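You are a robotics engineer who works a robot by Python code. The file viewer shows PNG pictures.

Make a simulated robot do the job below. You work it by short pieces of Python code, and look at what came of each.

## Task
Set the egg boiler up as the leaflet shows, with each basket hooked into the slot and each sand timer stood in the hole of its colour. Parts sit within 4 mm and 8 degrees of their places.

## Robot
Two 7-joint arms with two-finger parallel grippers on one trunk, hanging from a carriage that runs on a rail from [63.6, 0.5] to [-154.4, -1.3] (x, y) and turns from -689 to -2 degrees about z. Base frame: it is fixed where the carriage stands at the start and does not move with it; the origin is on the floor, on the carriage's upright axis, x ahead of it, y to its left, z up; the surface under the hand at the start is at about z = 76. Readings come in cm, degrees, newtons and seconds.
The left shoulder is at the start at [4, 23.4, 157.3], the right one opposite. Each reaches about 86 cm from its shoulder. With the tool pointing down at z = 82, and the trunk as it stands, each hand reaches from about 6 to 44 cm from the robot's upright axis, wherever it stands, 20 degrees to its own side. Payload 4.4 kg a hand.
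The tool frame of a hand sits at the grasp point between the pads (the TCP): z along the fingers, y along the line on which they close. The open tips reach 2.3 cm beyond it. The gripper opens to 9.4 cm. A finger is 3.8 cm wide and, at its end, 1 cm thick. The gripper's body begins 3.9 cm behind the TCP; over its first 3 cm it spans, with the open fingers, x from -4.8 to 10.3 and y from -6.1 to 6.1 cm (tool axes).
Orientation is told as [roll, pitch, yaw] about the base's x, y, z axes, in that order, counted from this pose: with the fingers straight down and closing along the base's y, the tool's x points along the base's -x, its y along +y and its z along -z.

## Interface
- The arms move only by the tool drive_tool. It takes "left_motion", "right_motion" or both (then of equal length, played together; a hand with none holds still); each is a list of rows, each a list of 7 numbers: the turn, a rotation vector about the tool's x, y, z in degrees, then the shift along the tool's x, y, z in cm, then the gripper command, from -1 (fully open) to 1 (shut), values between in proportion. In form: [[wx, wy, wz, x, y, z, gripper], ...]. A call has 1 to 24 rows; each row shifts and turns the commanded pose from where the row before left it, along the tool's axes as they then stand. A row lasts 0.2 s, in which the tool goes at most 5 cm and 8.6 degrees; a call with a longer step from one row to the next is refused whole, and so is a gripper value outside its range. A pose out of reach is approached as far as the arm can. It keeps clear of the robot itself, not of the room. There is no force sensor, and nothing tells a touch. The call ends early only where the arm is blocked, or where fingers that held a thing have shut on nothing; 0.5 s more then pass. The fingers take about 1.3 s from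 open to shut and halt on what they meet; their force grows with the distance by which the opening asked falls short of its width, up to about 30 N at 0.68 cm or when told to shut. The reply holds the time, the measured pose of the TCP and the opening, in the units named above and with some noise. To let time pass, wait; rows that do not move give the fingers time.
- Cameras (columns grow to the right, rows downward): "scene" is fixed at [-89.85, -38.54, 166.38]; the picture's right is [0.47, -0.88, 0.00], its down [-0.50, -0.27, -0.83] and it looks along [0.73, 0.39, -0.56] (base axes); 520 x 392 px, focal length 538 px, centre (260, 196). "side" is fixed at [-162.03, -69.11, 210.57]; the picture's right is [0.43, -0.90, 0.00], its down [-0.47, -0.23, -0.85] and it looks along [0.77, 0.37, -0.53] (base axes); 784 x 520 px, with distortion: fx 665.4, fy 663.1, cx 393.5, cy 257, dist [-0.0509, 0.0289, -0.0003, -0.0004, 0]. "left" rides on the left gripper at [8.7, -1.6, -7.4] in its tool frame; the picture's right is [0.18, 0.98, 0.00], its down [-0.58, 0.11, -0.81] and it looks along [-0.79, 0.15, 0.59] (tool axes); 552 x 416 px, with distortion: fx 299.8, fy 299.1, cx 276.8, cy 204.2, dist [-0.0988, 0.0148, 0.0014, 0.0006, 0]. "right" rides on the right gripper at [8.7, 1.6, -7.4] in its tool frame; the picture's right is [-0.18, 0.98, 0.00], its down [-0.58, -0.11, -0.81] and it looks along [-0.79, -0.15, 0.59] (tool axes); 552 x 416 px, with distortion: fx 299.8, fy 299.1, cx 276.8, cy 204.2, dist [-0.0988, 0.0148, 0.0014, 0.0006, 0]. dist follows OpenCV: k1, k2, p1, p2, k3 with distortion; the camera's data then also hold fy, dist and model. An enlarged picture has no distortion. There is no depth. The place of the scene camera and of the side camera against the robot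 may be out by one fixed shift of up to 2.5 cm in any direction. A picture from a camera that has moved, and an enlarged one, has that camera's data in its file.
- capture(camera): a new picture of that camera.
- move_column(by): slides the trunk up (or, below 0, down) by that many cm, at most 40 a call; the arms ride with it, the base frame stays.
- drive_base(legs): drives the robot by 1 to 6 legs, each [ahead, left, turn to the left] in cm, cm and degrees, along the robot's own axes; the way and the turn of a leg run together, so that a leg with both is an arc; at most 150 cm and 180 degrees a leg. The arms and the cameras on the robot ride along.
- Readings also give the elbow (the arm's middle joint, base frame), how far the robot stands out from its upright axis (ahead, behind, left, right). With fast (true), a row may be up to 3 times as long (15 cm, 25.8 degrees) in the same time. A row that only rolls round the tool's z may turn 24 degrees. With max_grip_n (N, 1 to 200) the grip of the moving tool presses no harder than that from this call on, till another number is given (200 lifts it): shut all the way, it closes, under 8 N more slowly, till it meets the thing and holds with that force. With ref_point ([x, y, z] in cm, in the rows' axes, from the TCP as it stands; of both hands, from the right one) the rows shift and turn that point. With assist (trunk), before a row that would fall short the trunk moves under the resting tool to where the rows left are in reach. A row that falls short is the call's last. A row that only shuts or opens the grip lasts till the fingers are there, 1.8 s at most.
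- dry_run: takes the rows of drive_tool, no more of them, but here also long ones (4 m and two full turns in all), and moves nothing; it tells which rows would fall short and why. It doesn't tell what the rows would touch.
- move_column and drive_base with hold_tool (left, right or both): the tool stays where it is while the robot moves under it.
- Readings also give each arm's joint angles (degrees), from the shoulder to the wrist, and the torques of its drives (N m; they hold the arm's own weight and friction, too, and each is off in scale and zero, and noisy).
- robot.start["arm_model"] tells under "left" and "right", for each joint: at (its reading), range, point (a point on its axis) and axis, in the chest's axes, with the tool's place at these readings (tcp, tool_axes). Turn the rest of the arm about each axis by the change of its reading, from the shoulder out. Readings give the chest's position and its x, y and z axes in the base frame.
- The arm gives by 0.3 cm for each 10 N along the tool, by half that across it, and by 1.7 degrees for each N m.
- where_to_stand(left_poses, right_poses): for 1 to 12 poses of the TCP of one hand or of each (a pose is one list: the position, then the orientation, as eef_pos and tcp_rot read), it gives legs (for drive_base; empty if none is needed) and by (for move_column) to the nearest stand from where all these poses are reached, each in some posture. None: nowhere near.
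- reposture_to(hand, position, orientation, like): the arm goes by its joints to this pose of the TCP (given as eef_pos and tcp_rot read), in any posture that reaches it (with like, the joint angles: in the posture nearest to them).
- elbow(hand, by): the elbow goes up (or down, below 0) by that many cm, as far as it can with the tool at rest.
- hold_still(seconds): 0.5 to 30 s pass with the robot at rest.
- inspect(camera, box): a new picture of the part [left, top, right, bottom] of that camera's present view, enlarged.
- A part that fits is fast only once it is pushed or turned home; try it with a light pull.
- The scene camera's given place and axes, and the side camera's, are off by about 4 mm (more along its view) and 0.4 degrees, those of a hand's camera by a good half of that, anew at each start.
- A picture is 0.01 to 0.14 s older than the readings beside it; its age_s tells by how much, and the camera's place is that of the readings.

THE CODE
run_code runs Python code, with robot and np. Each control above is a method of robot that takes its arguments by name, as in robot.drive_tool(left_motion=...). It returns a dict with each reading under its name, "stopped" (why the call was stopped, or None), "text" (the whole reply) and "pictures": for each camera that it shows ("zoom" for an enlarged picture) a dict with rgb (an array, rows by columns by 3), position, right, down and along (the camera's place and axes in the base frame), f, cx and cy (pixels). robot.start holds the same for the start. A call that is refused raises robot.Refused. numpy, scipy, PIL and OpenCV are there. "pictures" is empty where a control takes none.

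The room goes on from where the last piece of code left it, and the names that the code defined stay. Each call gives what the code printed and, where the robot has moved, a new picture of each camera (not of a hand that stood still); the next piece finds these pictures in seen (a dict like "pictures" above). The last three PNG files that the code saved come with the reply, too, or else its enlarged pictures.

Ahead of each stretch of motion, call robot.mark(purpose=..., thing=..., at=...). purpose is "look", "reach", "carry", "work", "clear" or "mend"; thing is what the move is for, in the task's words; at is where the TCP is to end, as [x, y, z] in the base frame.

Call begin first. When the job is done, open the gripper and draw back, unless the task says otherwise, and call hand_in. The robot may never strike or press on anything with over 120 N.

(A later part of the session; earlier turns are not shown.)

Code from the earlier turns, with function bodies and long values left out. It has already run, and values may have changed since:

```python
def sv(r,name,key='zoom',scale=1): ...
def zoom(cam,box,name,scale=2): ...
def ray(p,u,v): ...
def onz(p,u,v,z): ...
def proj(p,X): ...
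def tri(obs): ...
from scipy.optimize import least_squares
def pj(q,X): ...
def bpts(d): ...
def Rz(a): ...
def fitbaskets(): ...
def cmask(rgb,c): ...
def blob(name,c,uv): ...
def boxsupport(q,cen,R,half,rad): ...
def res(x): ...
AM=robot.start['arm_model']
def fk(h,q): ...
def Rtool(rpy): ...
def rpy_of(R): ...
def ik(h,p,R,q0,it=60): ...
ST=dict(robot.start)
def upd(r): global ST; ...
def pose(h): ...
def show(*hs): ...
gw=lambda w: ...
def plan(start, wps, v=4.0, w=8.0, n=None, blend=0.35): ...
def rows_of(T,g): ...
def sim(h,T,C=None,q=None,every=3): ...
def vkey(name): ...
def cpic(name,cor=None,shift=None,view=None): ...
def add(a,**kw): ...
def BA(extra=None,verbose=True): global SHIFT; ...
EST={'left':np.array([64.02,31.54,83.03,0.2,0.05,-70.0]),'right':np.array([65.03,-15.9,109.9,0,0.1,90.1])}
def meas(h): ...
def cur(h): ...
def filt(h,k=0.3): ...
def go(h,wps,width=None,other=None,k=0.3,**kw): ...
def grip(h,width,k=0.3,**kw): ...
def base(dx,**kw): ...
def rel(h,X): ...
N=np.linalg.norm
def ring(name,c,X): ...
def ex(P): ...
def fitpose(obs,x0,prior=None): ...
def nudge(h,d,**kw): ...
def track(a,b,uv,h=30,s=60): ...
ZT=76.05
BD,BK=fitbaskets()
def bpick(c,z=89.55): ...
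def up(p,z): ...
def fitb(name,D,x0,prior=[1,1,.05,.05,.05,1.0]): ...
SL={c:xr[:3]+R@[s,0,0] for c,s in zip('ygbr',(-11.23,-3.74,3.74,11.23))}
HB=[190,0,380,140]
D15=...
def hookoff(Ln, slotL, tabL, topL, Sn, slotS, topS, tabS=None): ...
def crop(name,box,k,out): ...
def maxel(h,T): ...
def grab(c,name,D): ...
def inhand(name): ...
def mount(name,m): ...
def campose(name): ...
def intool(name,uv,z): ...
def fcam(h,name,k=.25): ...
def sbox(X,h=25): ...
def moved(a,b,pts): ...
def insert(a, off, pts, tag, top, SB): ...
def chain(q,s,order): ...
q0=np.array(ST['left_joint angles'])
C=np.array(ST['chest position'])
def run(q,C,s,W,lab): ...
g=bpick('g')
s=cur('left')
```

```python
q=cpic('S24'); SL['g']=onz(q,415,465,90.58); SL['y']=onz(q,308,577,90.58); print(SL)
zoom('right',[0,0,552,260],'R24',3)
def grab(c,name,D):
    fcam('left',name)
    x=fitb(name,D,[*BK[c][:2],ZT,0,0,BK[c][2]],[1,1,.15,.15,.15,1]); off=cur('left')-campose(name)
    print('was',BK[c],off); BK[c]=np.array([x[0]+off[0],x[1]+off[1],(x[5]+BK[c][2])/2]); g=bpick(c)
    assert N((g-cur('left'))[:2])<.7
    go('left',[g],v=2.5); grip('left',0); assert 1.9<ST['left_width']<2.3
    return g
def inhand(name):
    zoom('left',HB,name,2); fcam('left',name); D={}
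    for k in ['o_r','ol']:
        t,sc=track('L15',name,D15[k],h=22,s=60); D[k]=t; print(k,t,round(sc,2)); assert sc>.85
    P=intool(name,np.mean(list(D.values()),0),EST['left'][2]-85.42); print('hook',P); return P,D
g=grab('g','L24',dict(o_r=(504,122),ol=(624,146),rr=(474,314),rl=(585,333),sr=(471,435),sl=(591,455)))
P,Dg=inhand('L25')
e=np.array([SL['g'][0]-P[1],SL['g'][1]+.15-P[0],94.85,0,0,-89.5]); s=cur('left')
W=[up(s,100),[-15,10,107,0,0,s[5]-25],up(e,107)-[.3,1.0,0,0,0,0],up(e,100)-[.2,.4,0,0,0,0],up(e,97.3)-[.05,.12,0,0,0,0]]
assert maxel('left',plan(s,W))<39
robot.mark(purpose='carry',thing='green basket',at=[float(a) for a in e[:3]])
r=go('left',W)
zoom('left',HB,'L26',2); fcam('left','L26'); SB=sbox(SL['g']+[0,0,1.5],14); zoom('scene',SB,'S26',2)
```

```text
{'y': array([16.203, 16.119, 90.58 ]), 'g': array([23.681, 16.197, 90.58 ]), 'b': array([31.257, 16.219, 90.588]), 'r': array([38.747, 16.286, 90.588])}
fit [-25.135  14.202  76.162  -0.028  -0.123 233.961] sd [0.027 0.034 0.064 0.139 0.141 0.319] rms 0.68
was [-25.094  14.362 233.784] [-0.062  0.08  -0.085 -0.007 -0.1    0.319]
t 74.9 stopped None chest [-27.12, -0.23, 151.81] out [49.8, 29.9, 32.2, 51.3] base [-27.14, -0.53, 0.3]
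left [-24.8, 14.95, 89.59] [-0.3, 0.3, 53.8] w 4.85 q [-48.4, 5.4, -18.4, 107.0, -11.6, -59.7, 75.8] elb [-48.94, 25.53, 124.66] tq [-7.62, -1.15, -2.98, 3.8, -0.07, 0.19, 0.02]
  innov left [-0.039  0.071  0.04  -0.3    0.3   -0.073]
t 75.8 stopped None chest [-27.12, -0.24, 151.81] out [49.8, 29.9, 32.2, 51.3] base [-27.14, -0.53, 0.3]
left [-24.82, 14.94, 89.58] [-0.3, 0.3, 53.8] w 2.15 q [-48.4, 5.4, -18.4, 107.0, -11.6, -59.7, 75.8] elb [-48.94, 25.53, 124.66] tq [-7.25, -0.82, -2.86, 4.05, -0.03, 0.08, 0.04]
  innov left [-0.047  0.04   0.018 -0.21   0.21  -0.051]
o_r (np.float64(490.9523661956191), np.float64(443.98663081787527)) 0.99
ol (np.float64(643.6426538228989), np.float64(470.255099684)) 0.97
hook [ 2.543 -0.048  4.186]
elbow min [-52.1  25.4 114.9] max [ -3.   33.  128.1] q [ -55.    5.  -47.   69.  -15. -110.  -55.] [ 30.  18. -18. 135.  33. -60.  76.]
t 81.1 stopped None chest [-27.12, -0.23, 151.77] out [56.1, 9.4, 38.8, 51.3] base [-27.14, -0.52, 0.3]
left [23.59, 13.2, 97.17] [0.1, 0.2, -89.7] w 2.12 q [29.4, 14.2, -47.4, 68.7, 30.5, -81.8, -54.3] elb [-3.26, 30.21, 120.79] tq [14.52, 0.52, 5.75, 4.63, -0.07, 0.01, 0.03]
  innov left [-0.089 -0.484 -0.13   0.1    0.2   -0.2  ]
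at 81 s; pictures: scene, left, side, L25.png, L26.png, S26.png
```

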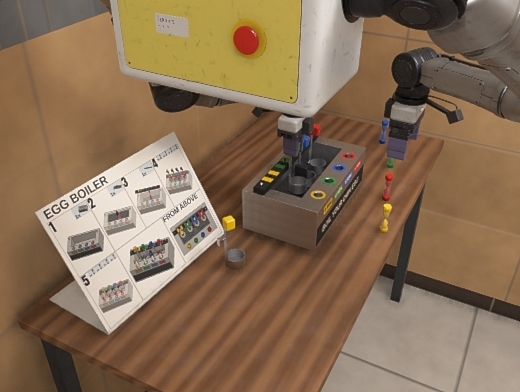

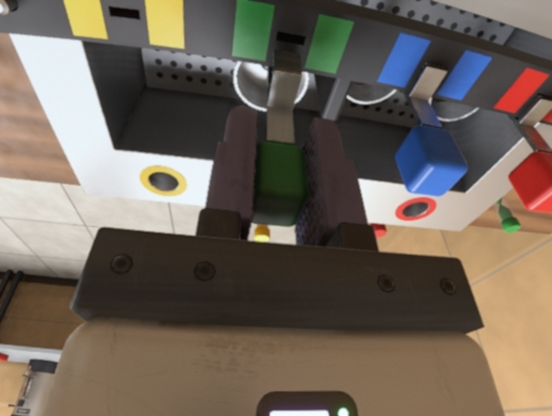

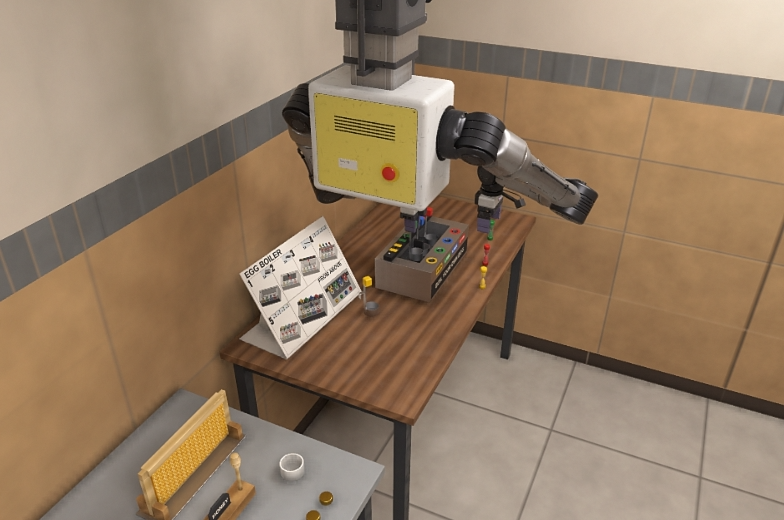

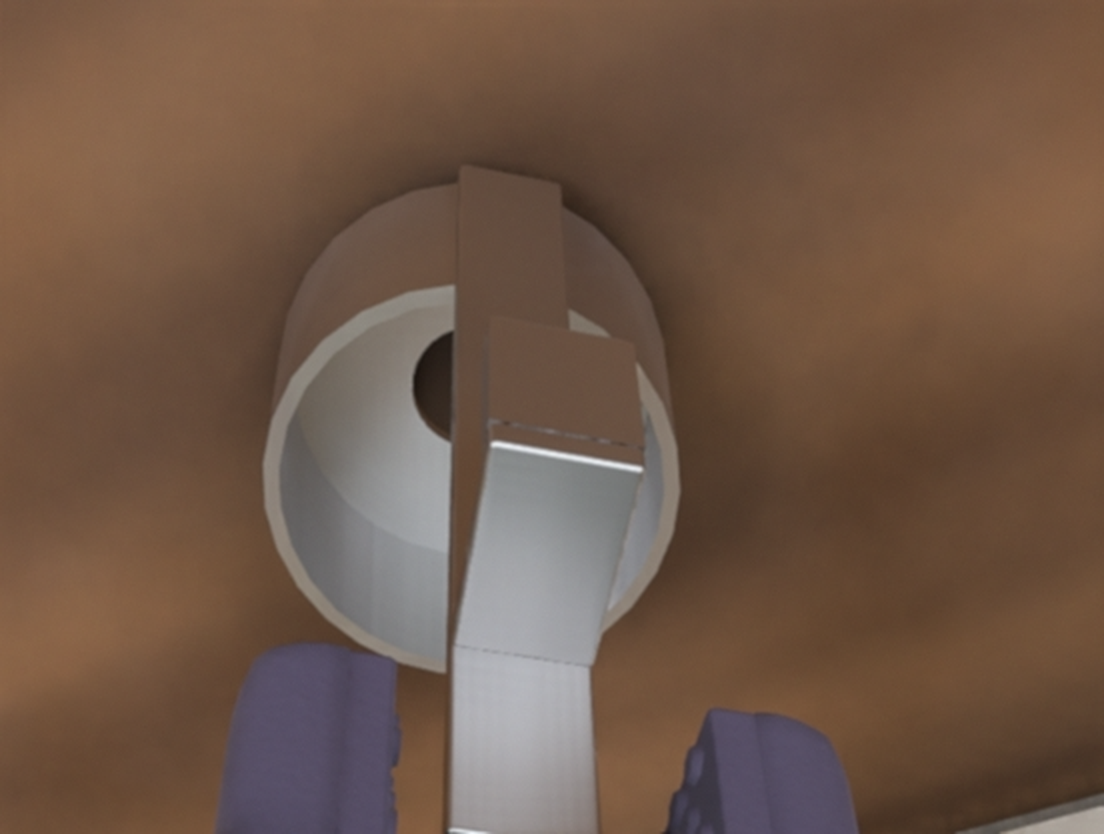

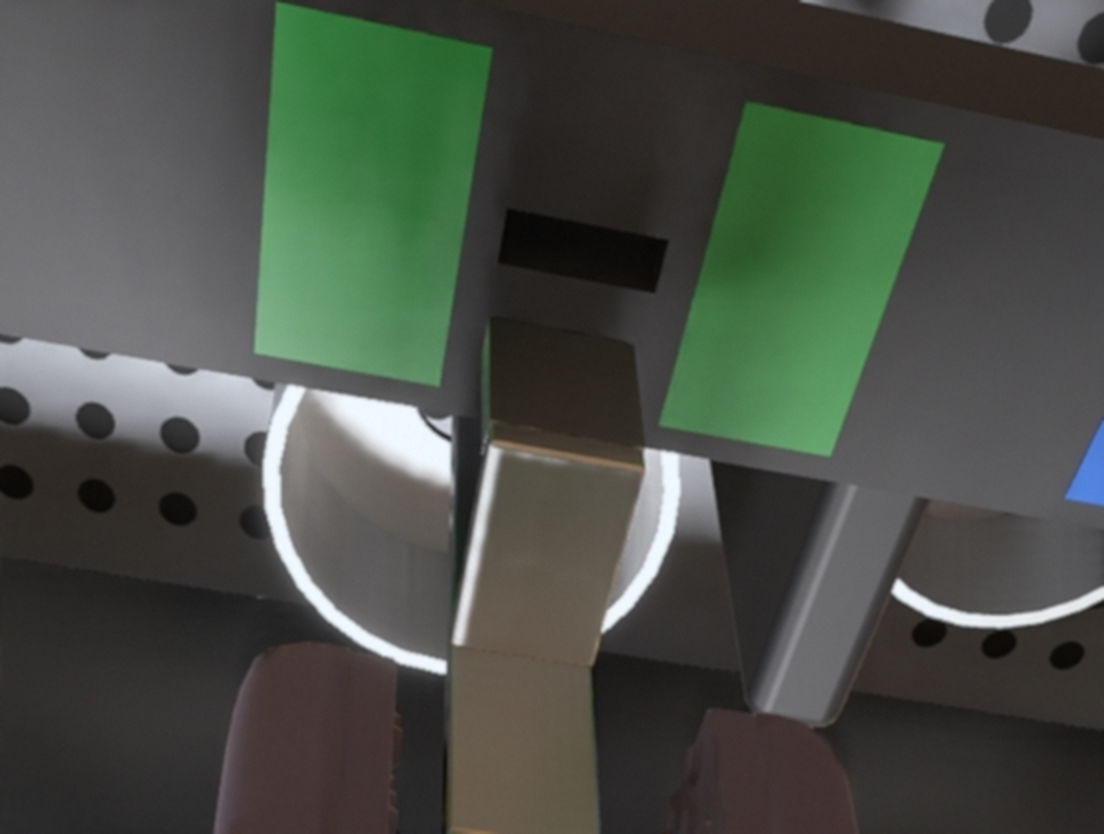

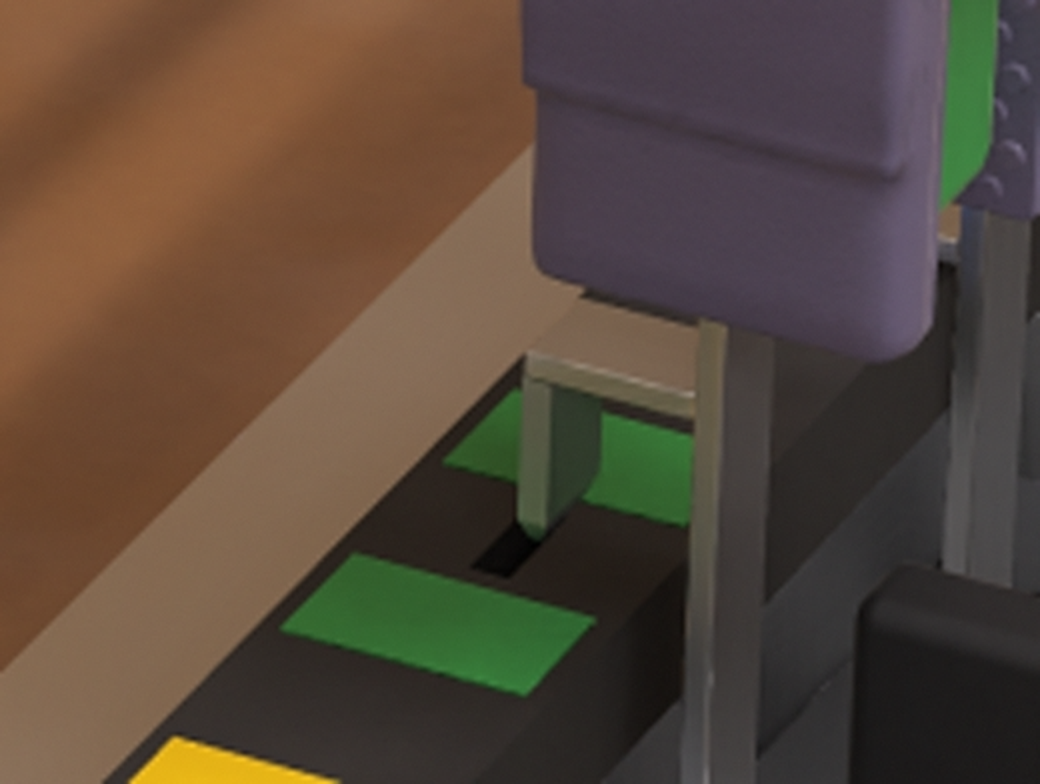

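```python
def hookoff(Ln,slotL,tabL,topL,Sn,slotS,topS,tabS=None):
    qL=cpic(Ln); qS=cpic(Sn); z=90.57
    A=np.array([onz(qL,*uv,z) for uv in slotL]); B=np.array([onz(qS,*uv,z) for uv in slotS])
    print('slot L',A.mean(0),'size',N(A[1]+A[2]-A[0]-A[3])/2,N(A[0]+A[1]-A[2]-A[3])/2,'slot S',B.mean(0))
    qL['position']=qL['position']+B.mean(0)-A.mean(0); c=B.mean(0)
    top=[tri([(qL,*a),(qS,*b)]) for a,b in zip(topL,topS)]; print('top',[(t[0]-c,t[1]) for t in top])
    assert max(max(t[1]) for t in top)<.04
    zt=np.mean([t[0][2] for t in top])-(BD[2]-BD[4])
    if tabS is not None: print('tab corner',tri([(qL,*tabL[0]),(qS,*tabS)])[0]-c)
    t=np.array([onz(qL,*uv,zt) for uv in tabL])-c; print('tab outer',t.ravel(),'mid',t.mean(0))
    tt=np.array([onz(qL,*uv,zt+BD[2]-BD[4]) for uv in topL]); ang=lambda d:np.degrees(np.arctan2(d[1],d[0]))
    print('yaw tab',ang(t[1]-t[0]),ang(tt[1]-tt[0]),'slot',ang(A[1]+A[2]-A[0]-A[3])); return t.mean(0)
off=hookoff('L26',[(507,208),(669,240),(656,293),(498,262)],[(490,316),(634,344)],[(491,444),(643.6,470)],'S26',[(471,569),(529,508),(567,517),(509,578)],[(526,352),(581,301)],(517,523))
print(insert('L26',off,[(493,48),(747,102),(944,144),(254,353),(440,386),(659,426),(832,457)],27,(567,457),SB))
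```

```text
slot L [23.572 16.114 90.57 ] size 1.3568804630501166 0.42583761200693265 slot S [23.694 16.193 90.57 ]
top [(array([-0.722, -0.344,  2.601]), [0.0, 0.0]), (array([ 0.454, -0.354,  2.573]), [0.0, 0.0])]
tab corner [-0.73  -0.321  0.699]
tab outer [-0.725 -0.325  0.707  0.479 -0.328  0.707] mid [-0.123 -0.327  0.707]
yaw tab -0.1381288974115392 0.5211240229260197 slot 0.16504038073286437
t 81.9 stopped None chest [-27.12, -0.24, 151.77] out [56.4, 9.4, 38.9, 51.3] base [-27.14, -0.53, 0.3]
left [23.75, 13.85, 96.8] [0.0, 0.3, -89.6] w 2.12 q [29.6, 14.3, -47.2, 67.6, 30.8, -81.0, -55.1] elb [-3.24, 30.55, 120.58] tq [14.97, 0.04, 4.89, 4.34, -0.09, 0.13, -0.05]
  innov left [ 0.016 -0.076 -0.042 -0.055  0.201  0.04 ]
moved [ 0.203  0.461 -0.58 ] rms 39.09 [0.85, 0.81, 0.78, 1.0, 0.98, 0.85, 0.99]
left over [ 0.08  -0.016  0.127]
False
at 82 s; pictures: scene, left, side, L27a.png, S27a.png
```

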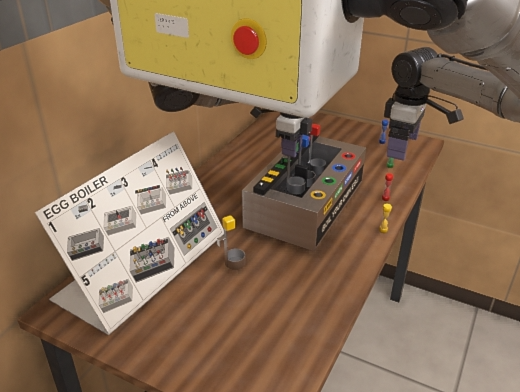

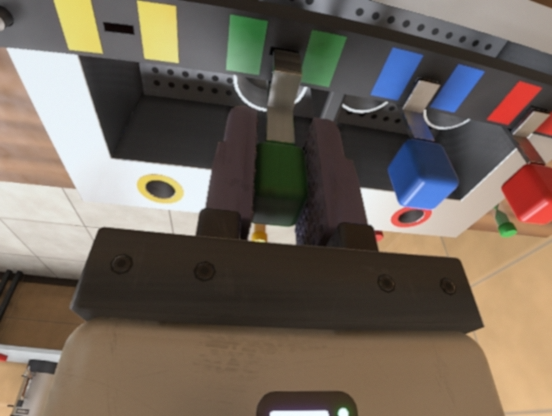

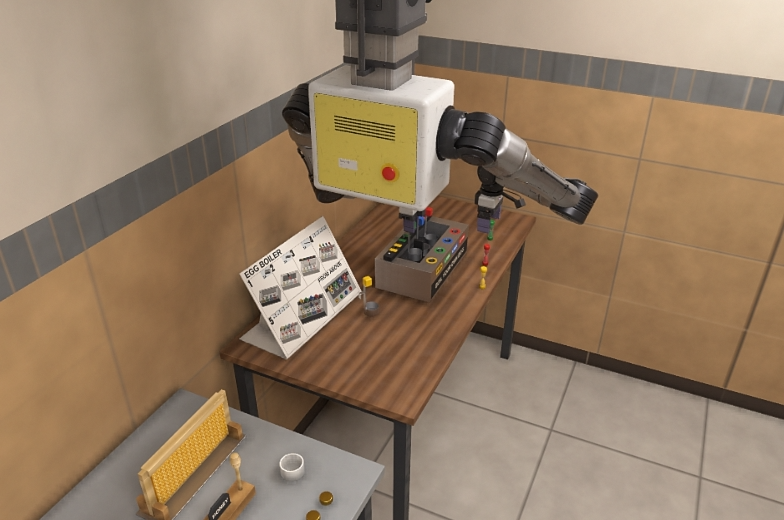

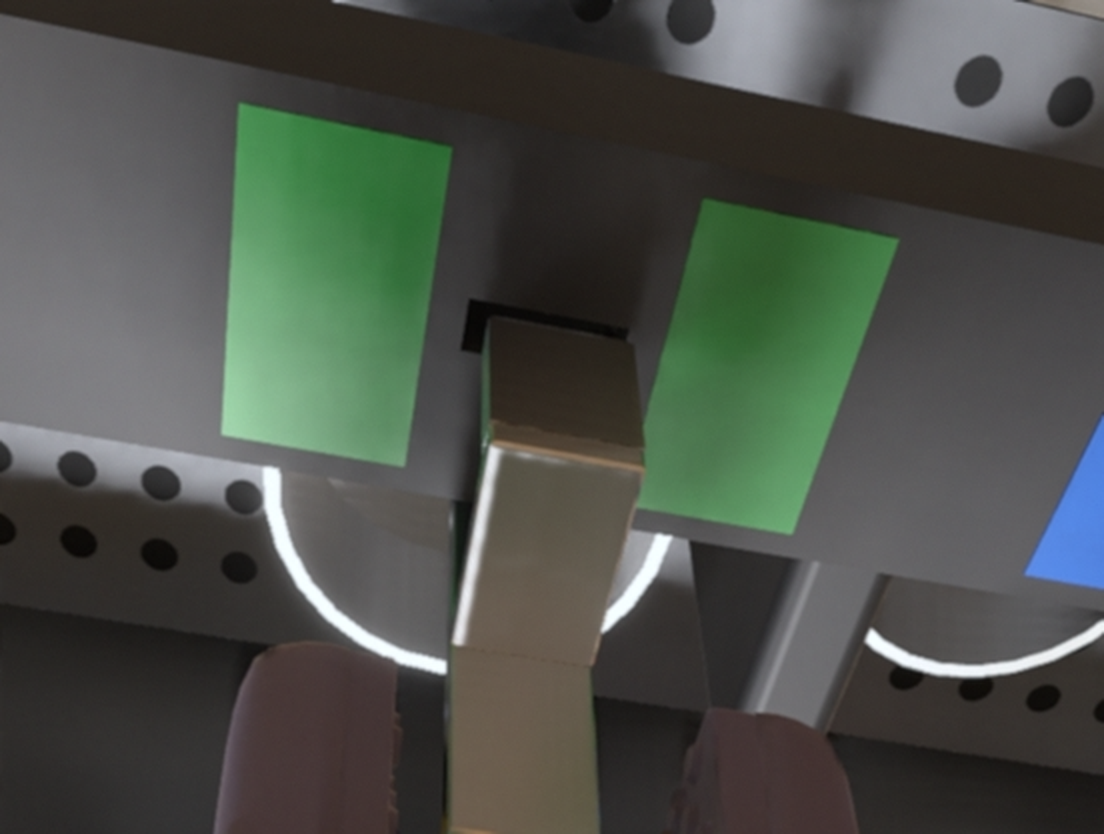

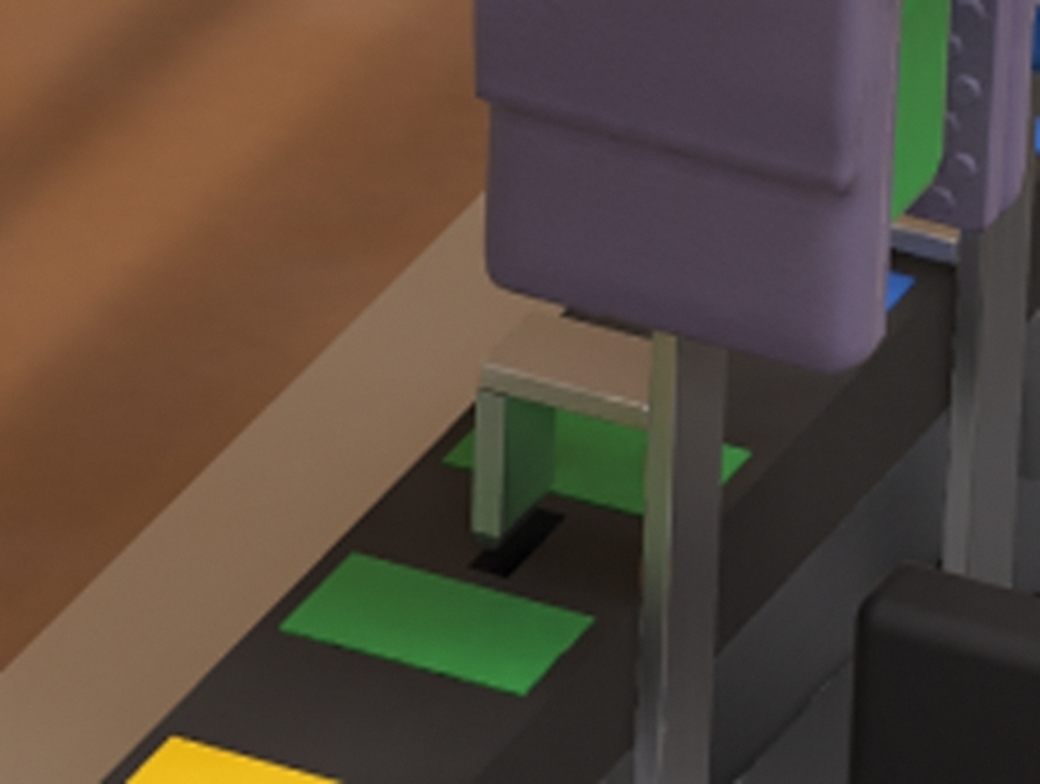

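```python
def moved(a,b,pts):
    qa=cpic(a); tr=[track(a,b,uv,h=22,s=125) for uv in pts]; ok=[i for i,t in enumerate(tr) if t[1]>.93]
    X=np.array([onz(qa,*pts[i],90.57) for i in ok]); U=np.array([tr[i][0] for i in ok])
    s=least_squares(lambda d:(pj(qa,X-d)-U).ravel(),np.zeros(3),loss='soft_l1'); print('moved',s.x,'rms',np.std(s.fun).round(2),len(ok)); return s.x,np.std(s.fun) if len(ok)>3 else 99,[tuple(u) for u in U]
def insert2(a,off,pts,tag,top,SB):
    off=np.array(off)-[0,.15,0]; d,rms,U=moved(a,'L%da'%tag,pts); o=off+d; print('left over',o)
    if rms>2 or np.abs(o[:2]).max()>.17: zoom('scene',SB,'S%da'%tag,2); return False
    c=cur('left'); go('left',[c+[-.9*o[0],-.9*o[1],-.1,0,0,0],c+[-.9*o[0],-.9*o[1],-.85,0,0,0]],v=.3)
    zoom('left',HB,'L%db'%tag,2); s1=track('L%da'%tag,'L%db'%tag,top,h=90,s=40); d2,rms,U=moved('L%da'%tag,'L%db'%tag,U); print(s1,o+d2)
    ok=N(np.array(s1[0])-top)<3 and d2[2]<-.6 and rms<2
    if ok: nudge('left',[0,0,-(o[2]+d2[2]+1.6)],v=.6)
    zoom('left',HB,'L%dc'%tag,2); zoom('scene',SB,'S%dc'%tag,2); return ok
def insert(a,off,pts,tag,top,SB):
    c=cur('left'); go('left',[c+[-off[0],.15-off[1],.28-off[2],0,0,0]],v=.8); zoom('left',HB,'L%da'%tag,2); return insert2(a,off,pts,tag,top,SB)
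print(insert2('L26',off,[(493,48),(747,102),(944,144),(254,353),(440,386),(832,457)],27,(567,457),SB))
```

```text
moved [ 0.211  0.576 -0.397] rms 0.74 6
left over [0.088 0.099 0.31 ]
t 83.4 stopped None chest [-27.12, -0.23, 151.77] out [56.2, 9.4, 38.5, 51.3] base [-27.14, -0.53, 0.3]
left [23.61, 13.81, 95.9] [0.1, 0.3, -89.6] w 2.12 q [29.4, 13.8, -47.5, 65.8, 30.5, -79.5, -55.5] elb [-3.44, 29.88, 120.54] tq [15.09, 0.4, 5.07, 4.55, -0.01, 0.1, 0.01]
  innov left [-0.049 -0.004 -0.079  0.061  0.141  0.028]
moved [-0.121 -0.086 -0.946] rms 0.32 6
((np.float64(566.9701699763536), np.float64(457.31102097034454)), np.float32(0.89456683)) [-0.033  0.013 -0.636]
t 84.8 stopped None chest [-27.12, -0.25, 151.77] out [56.4, 9.4, 38.2, 51.3] base [-27.14, -0.52, 0.3]
left [23.85, 13.96, 95.07] [0.0, 0.2, -89.6] w 2.12 q [29.6, 13.2, -47.5, 63.5, 30.5, -77.9, -56.4] elb [-3.5, 29.7, 120.73] tq [15.6, 0.17, 5.34, 4.07, -0.15, 0.02, 0.03]
  innov left [ 0.205  0.147  0.079 -0.057 -0.001  0.02 ]
True
at 85 s; pictures: scene, left, side, L27b.png, L27c.png, S27c.png
```

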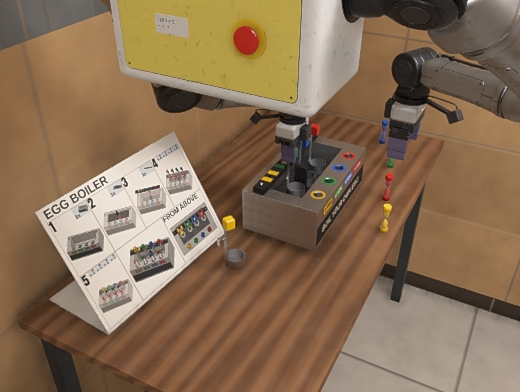

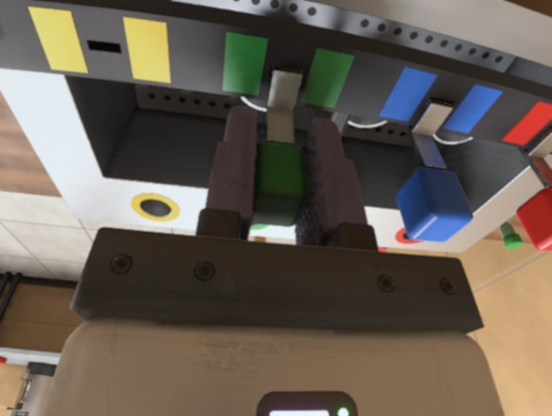

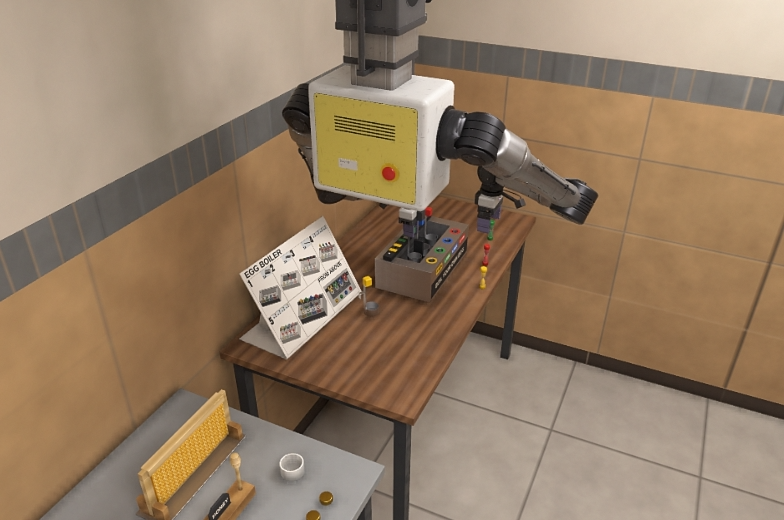

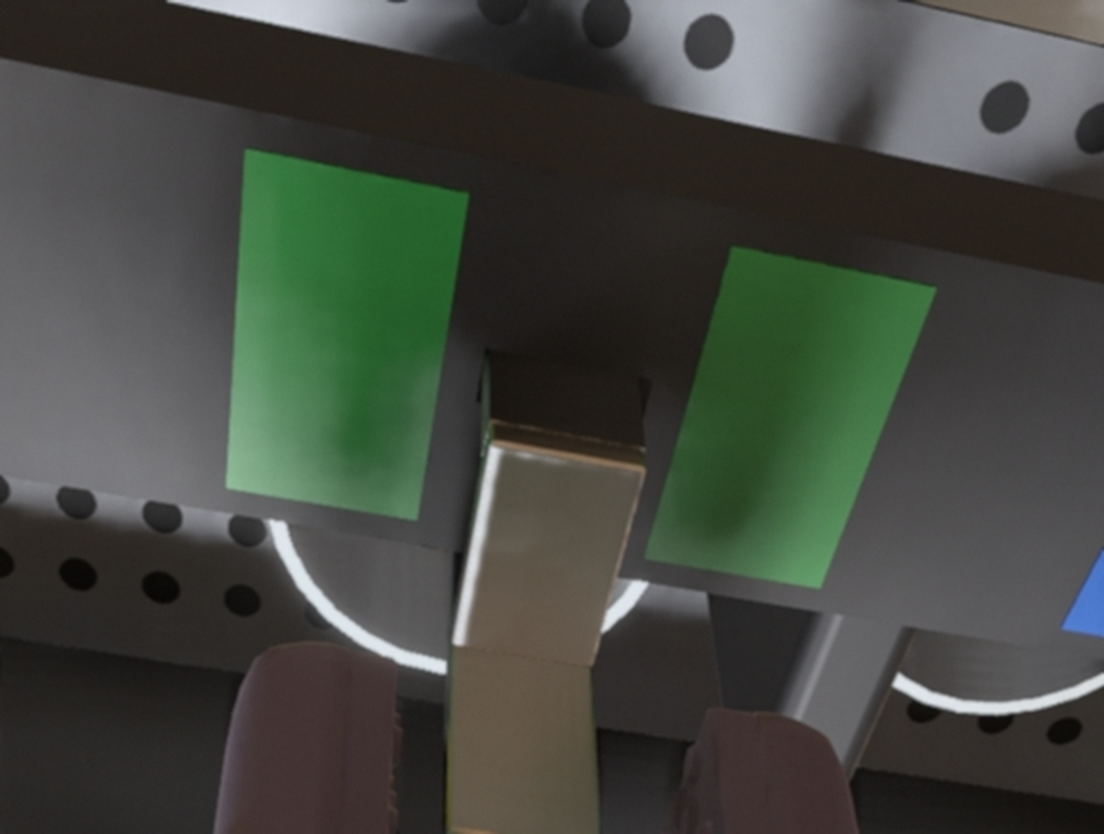

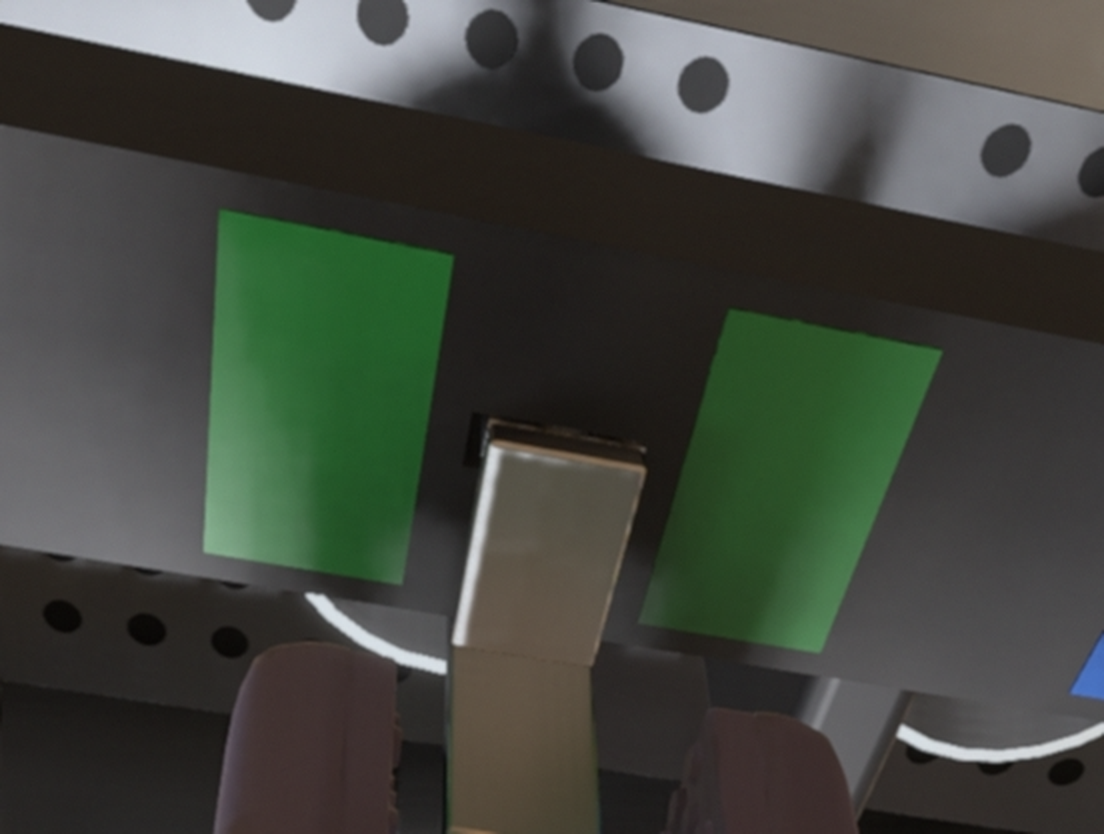

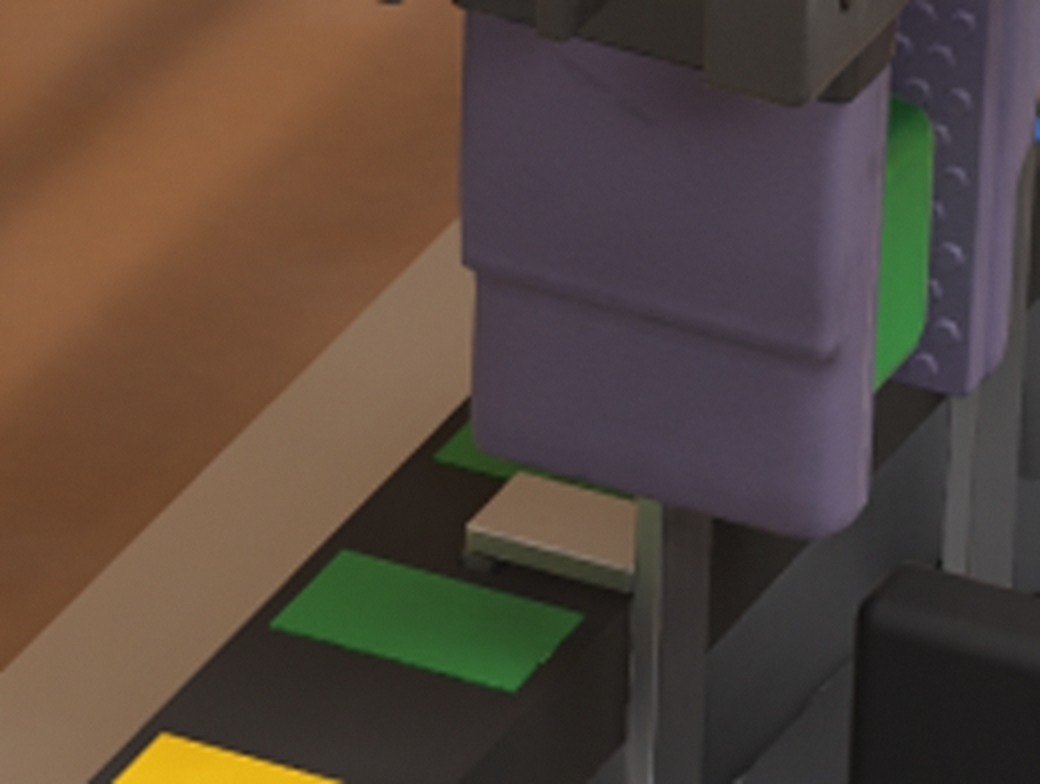

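```python
BK['y'][:2]+=[-.15,-.15]; g=bpick('y'); s=cur('left')
W=[up(s,102),up(g,97),up(g,94)]
assert maxel('left',plan(s,W))<39
robot.mark(purpose='clear',thing='green basket',at=[float(a) for a in s[:3]])
r=grip('left',4.8)
robot.mark(purpose='reach',thing='yellow basket',at=[float(a) for a in g[:3]])
r=go('left',[up(cur('left'),102)]+W[1:],k=.45)
zoom('left',HB,'L28',2); zoom('side',[375,195,475,275],'D28',2)
```

```text
elbow min [-30.7  29.8 116.6] max [ -3.2  36.6 121. ] q [-17.  14. -47.  64.   8. -93. -56.] [ 29.  24. -34. 114.  32. -78.   9.]
t 85.6 stopped None chest [-27.12, -0.23, 151.77] out [56.4, 9.4, 38.2, 51.3] base [-27.14, -0.53, 0.3]
left [23.86, 13.96, 95.07] [0.0, 0.2, -89.6] w 4.84 q [29.6, 13.2, -47.5, 63.4, 30.5, -77.8, -56.4] elb [-3.5, 29.7, 120.73] tq [15.13, -0.32, 4.76, 4.42, -0.05, 0.06, 0.01]
  innov left [ 0.154  0.103  0.055 -0.04  -0.001  0.014]
t 88.4 stopped None chest [-27.12, -0.24, 151.81] out [49.8, 10.7, 43.6, 51.3] base [-27.14, -0.53, 0.3]
left [-5.24, 16.62, 93.7] [0.1, 0.1, -30.1] w 4.84 q [-16.3, 22.2, -34.0, 108.6, 8.3, -82.7, 7.7] elb [-30.66, 35.62, 117.39] tq [2.09, 3.24, 0.98, 5.16, 0.07, 0.01, -0.03]
  innov left [ 0.047  0.171 -0.3    0.1    0.1    0.036]
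at 88 s; pictures: scene, left, side, L28.png, D28.png
```

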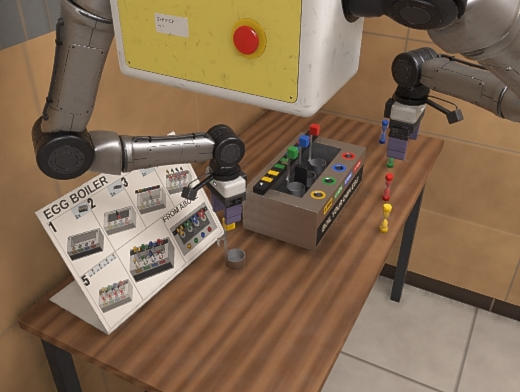

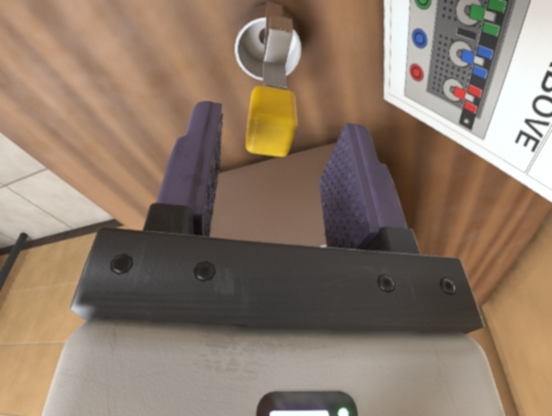

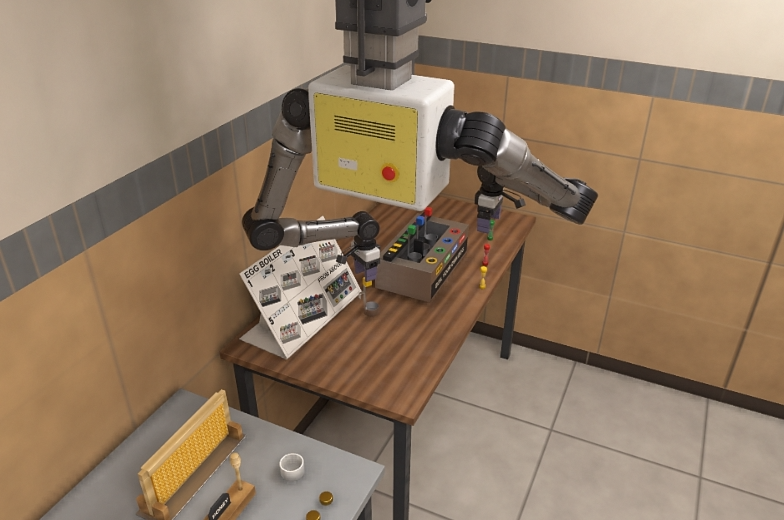

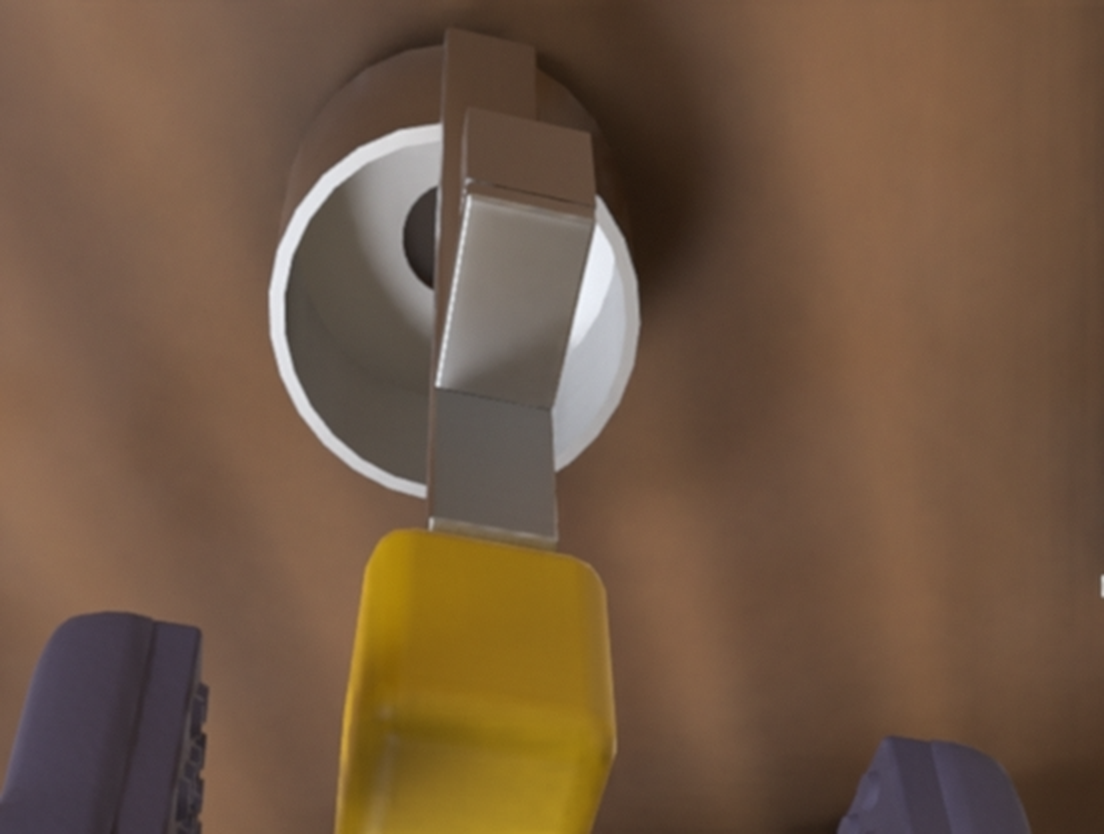

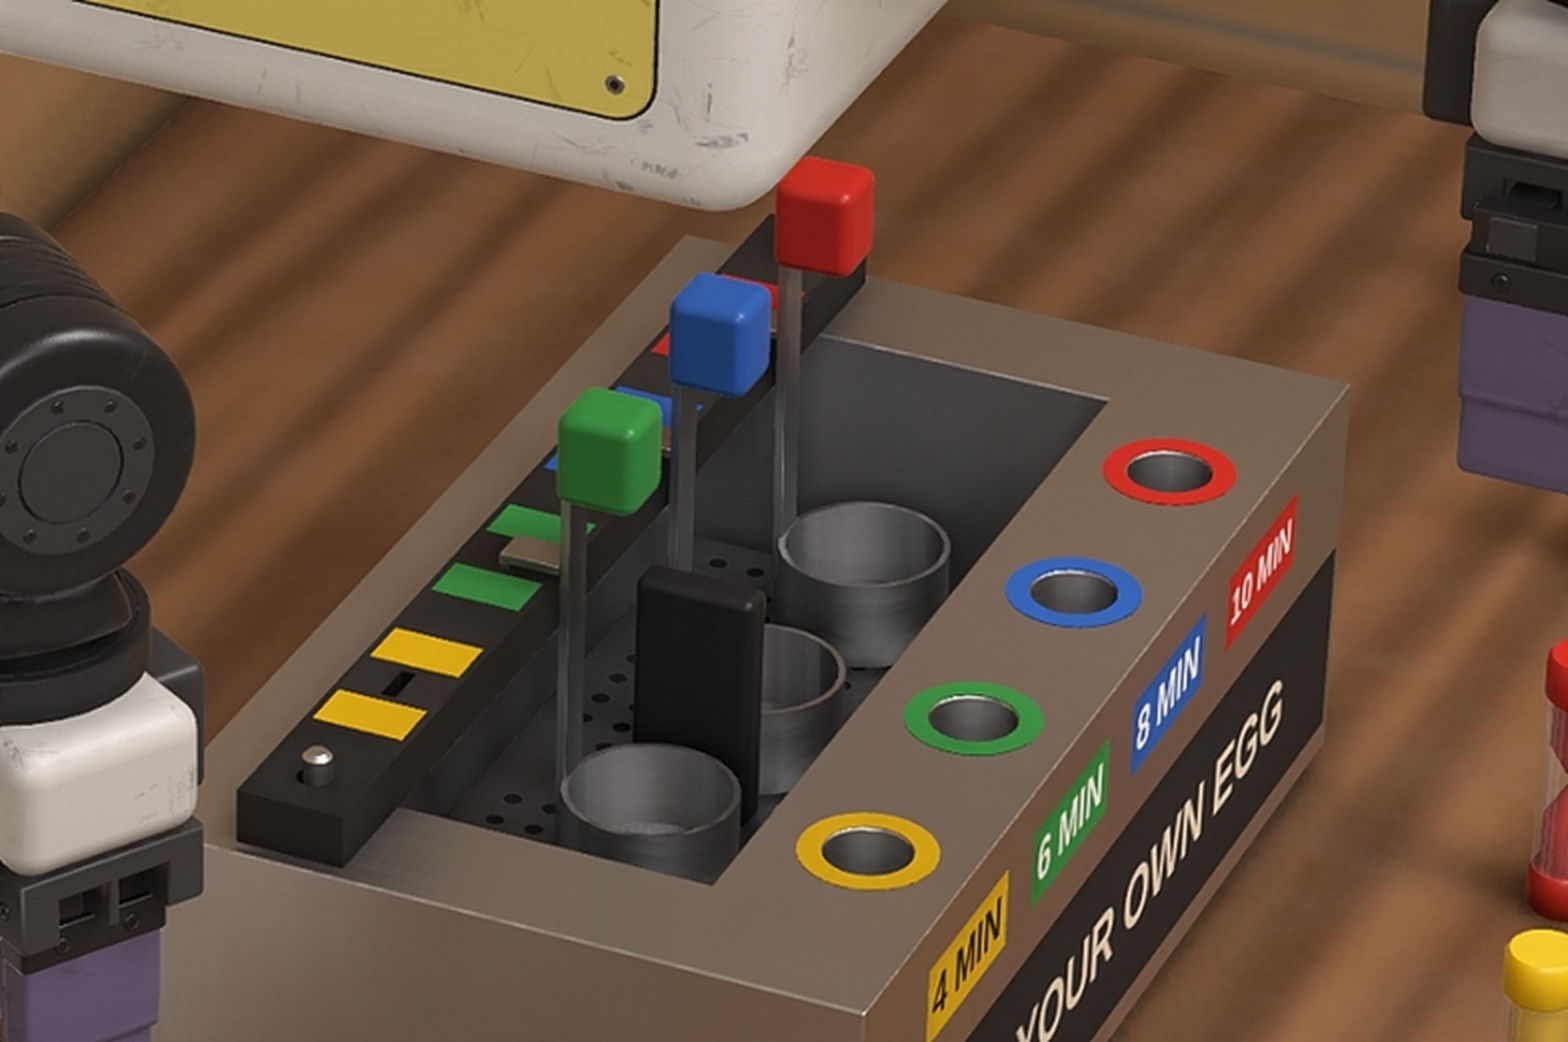

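```python
SL['y']=onz(cpic('D28'),399,684,90.58); print(SL['y'])
g=grab('y','L28',dict(o_r=(469,194),ol=(595,220),rr=(437,387),rl=(552,408),sr=(431,518),sl=(557,540),br=(447,27),bl=(536,47),tr=(468,107),tl=(590,133)))
P,Dy=inhand('L29')
e=np.array([SL['y'][0]-P[1],SL['y'][1]+.15-P[0],94.85,0,0,-89.5]); s=cur('left')
W=[up(s,107),up(e,107)-[-.8,1.0,0,0,0,0],up(e,100)-[-.4,.4,0,0,0,0],up(e,97.4)-[0,.1,0,0,0,0]]
assert maxel('left',plan(s,W))<39.5
robot.mark(purpose='carry',thing='yellow basket',at=[float(a) for a in e[:3]])
r=go('left',W)
zoom('left',HB,'L30',2); fcam('left','L30'); SB=sbox(SL['y']+[0,0,1.5],14); zoom('scene',SB,'S30',2)
```

```text
[16.246 16.248 90.58 ]
fit [ -6.063  16.735  76.169  -0.078   0.03  149.37 ] sd [0.019 0.013 0.049 0.072 0.079 0.243] rms 0.86
was [ -5.927  16.82  149.864] [ 0.054 -0.036  0.076 -0.073 -0.07   0.001]
t 89.6 stopped None chest [-27.12, -0.24, 151.81] out [49.8, 10.3, 42.7, 51.3] base [-27.14, -0.53, 0.3]
left [-5.4, 16.48, 89.66] [0.1, 0.1, -30.2] w 4.84 q [-15.2, 20.5, -34.9, 100.2, 7.4, -76.1, 6.9] elb [-30.34, 34.41, 116.92] tq [1.95, 2.57, 1.56, 4.99, 0.1, 0.09, 0.0]
  innov left [-0.03   0.155  0.11   0.1    0.1    0.183]
t 90.8 stopped None chest [-27.12, -0.24, 151.81] out [49.8, 10.3, 42.7, 51.3] base [-27.14, -0.53, 0.3]
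left [-5.4, 16.49, 89.68] [0.1, 0.1, -30.2] w 2.09 q [-15.2, 20.5, -34.9, 100.2, 7.5, -76.1, 6.9] elb [-30.34, 34.41, 116.92] tq [1.73, 2.37, 0.98, 4.86, -0.01, 0.07, 0.02]
  innov left [-0.021  0.118  0.097  0.07   0.07   0.128]
o_r (np.float64(482.4188067615032), np.float64(445.95917543396354)) 0.61
Traceback (most recent call last):
  File "code54", line 4, in <module>
    P,Dy=inhand('L29')
         ~~~~~~^^^^^^^
  File "code50", line 14, in inhand
    t,sc=track('L15',name,D15[k],h=22,s=60); D[k]=t; print(k,t,round(sc,2)); assert sc>.85
                                                                                    ^^^^^^
AssertionError
at 91 s; pictures: scene, left, side, L29.png
```

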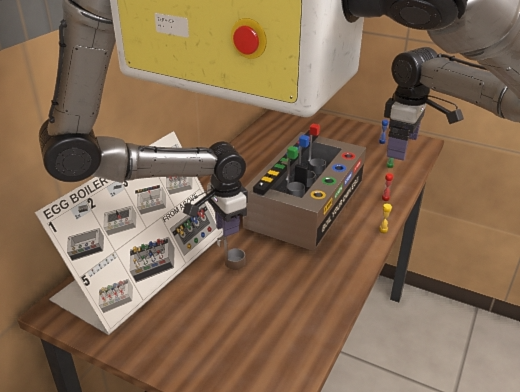

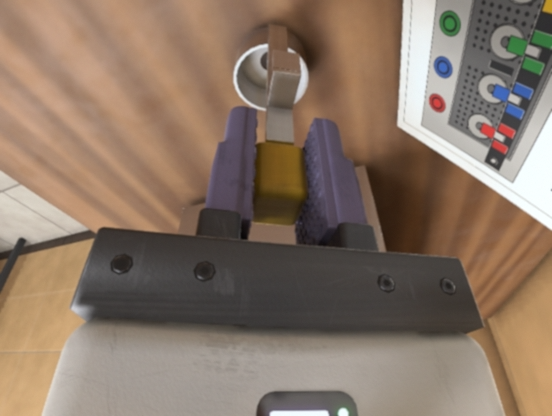

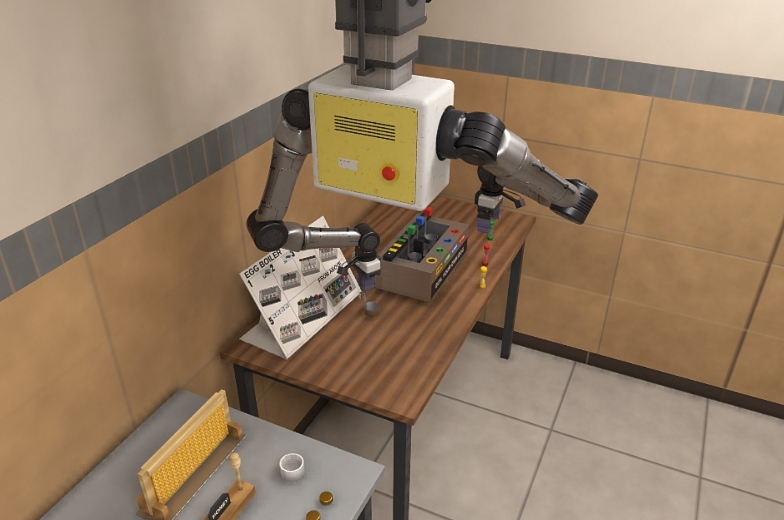

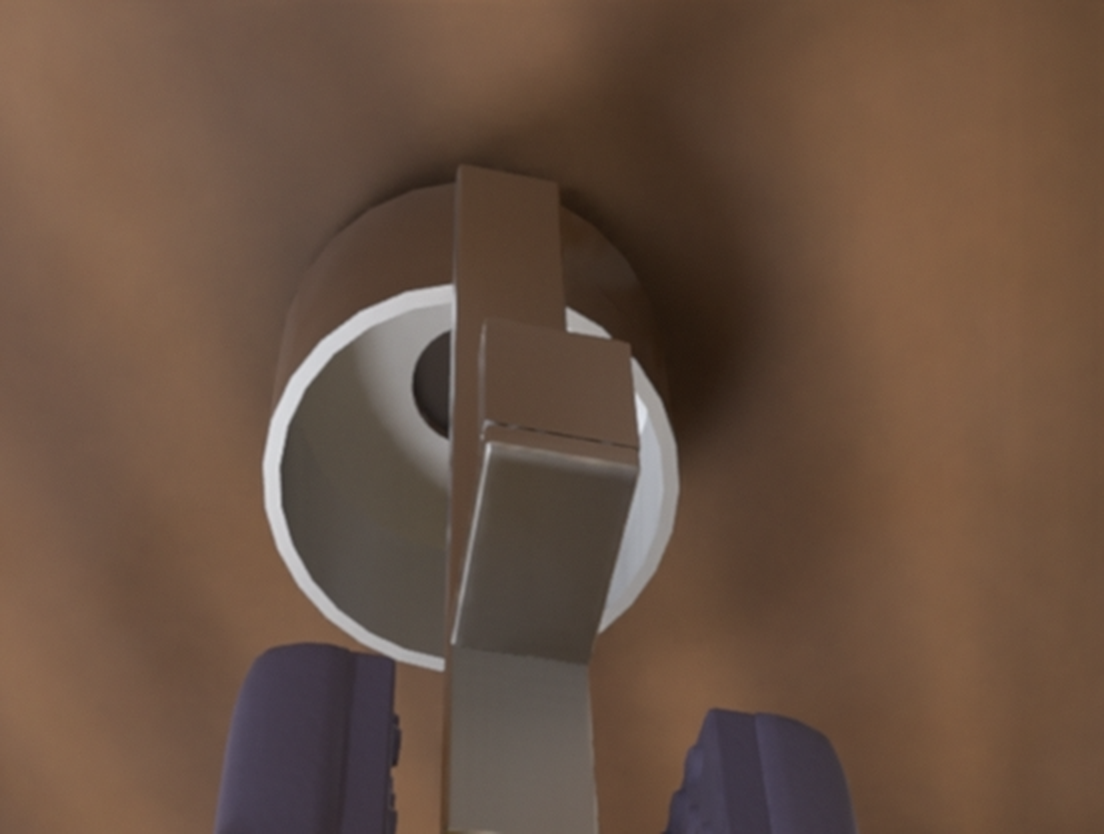

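```python
P=intool('L29',(562.5,456),4.2); print(P)
e=np.array([SL['y'][0]-P[1],SL['y'][1]+.15-P[0],94.85,0,0,-89.3]); s=cur('left')
W=[up(s,107),up(e,107)-[-.8,1.0,0,0,0,0],up(e,100)-[-.4,.4,0,0,0,0],up(e,97.4)-[0,.15,0,0,0,0]]
assert maxel('left',plan(s,W))<39.5
robot.mark(purpose='carry',thing='yellow basket',at=[float(a) for a in e[:3]])
r=go('left',W)
zoom('left',HB,'L30',2); fcam('left','L30'); SB=sbox(SL['y']+[0,0,1.5],14); zoom('scene',SB,'S30',2)
```

```text
[ 2.538 -0.084  4.2  ]
elbow min [-31.   34.  116.8] max [ -7.2  37.  119.9] q [ -17.   20.  -47.   86.    7. -106.  -48.] [ 23.  24. -33. 128.  31. -76.   9.]
t 94.3 stopped None chest [-27.12, -0.23, 151.81] out [49.8, 9.4, 42.4, 51.3] base [-27.14, -0.52, 0.3]
left [16.57, 13.62, 97.51] [-0.2, 0.1, -89.3] w 2.09 q [21.1, 20.1, -48.4, 84.8, 29.1, -85.5, -47.6] elb [-8.7, 33.85, 118.9] tq [12.52, 1.9, 5.69, 4.95, 0.0, 0.05, 0.0]
  innov left [ 0.24 -0.09  0.11 -0.2   0.1   0.  ]
at 94 s; pictures: scene, left, side, L30.png, S30.png
```

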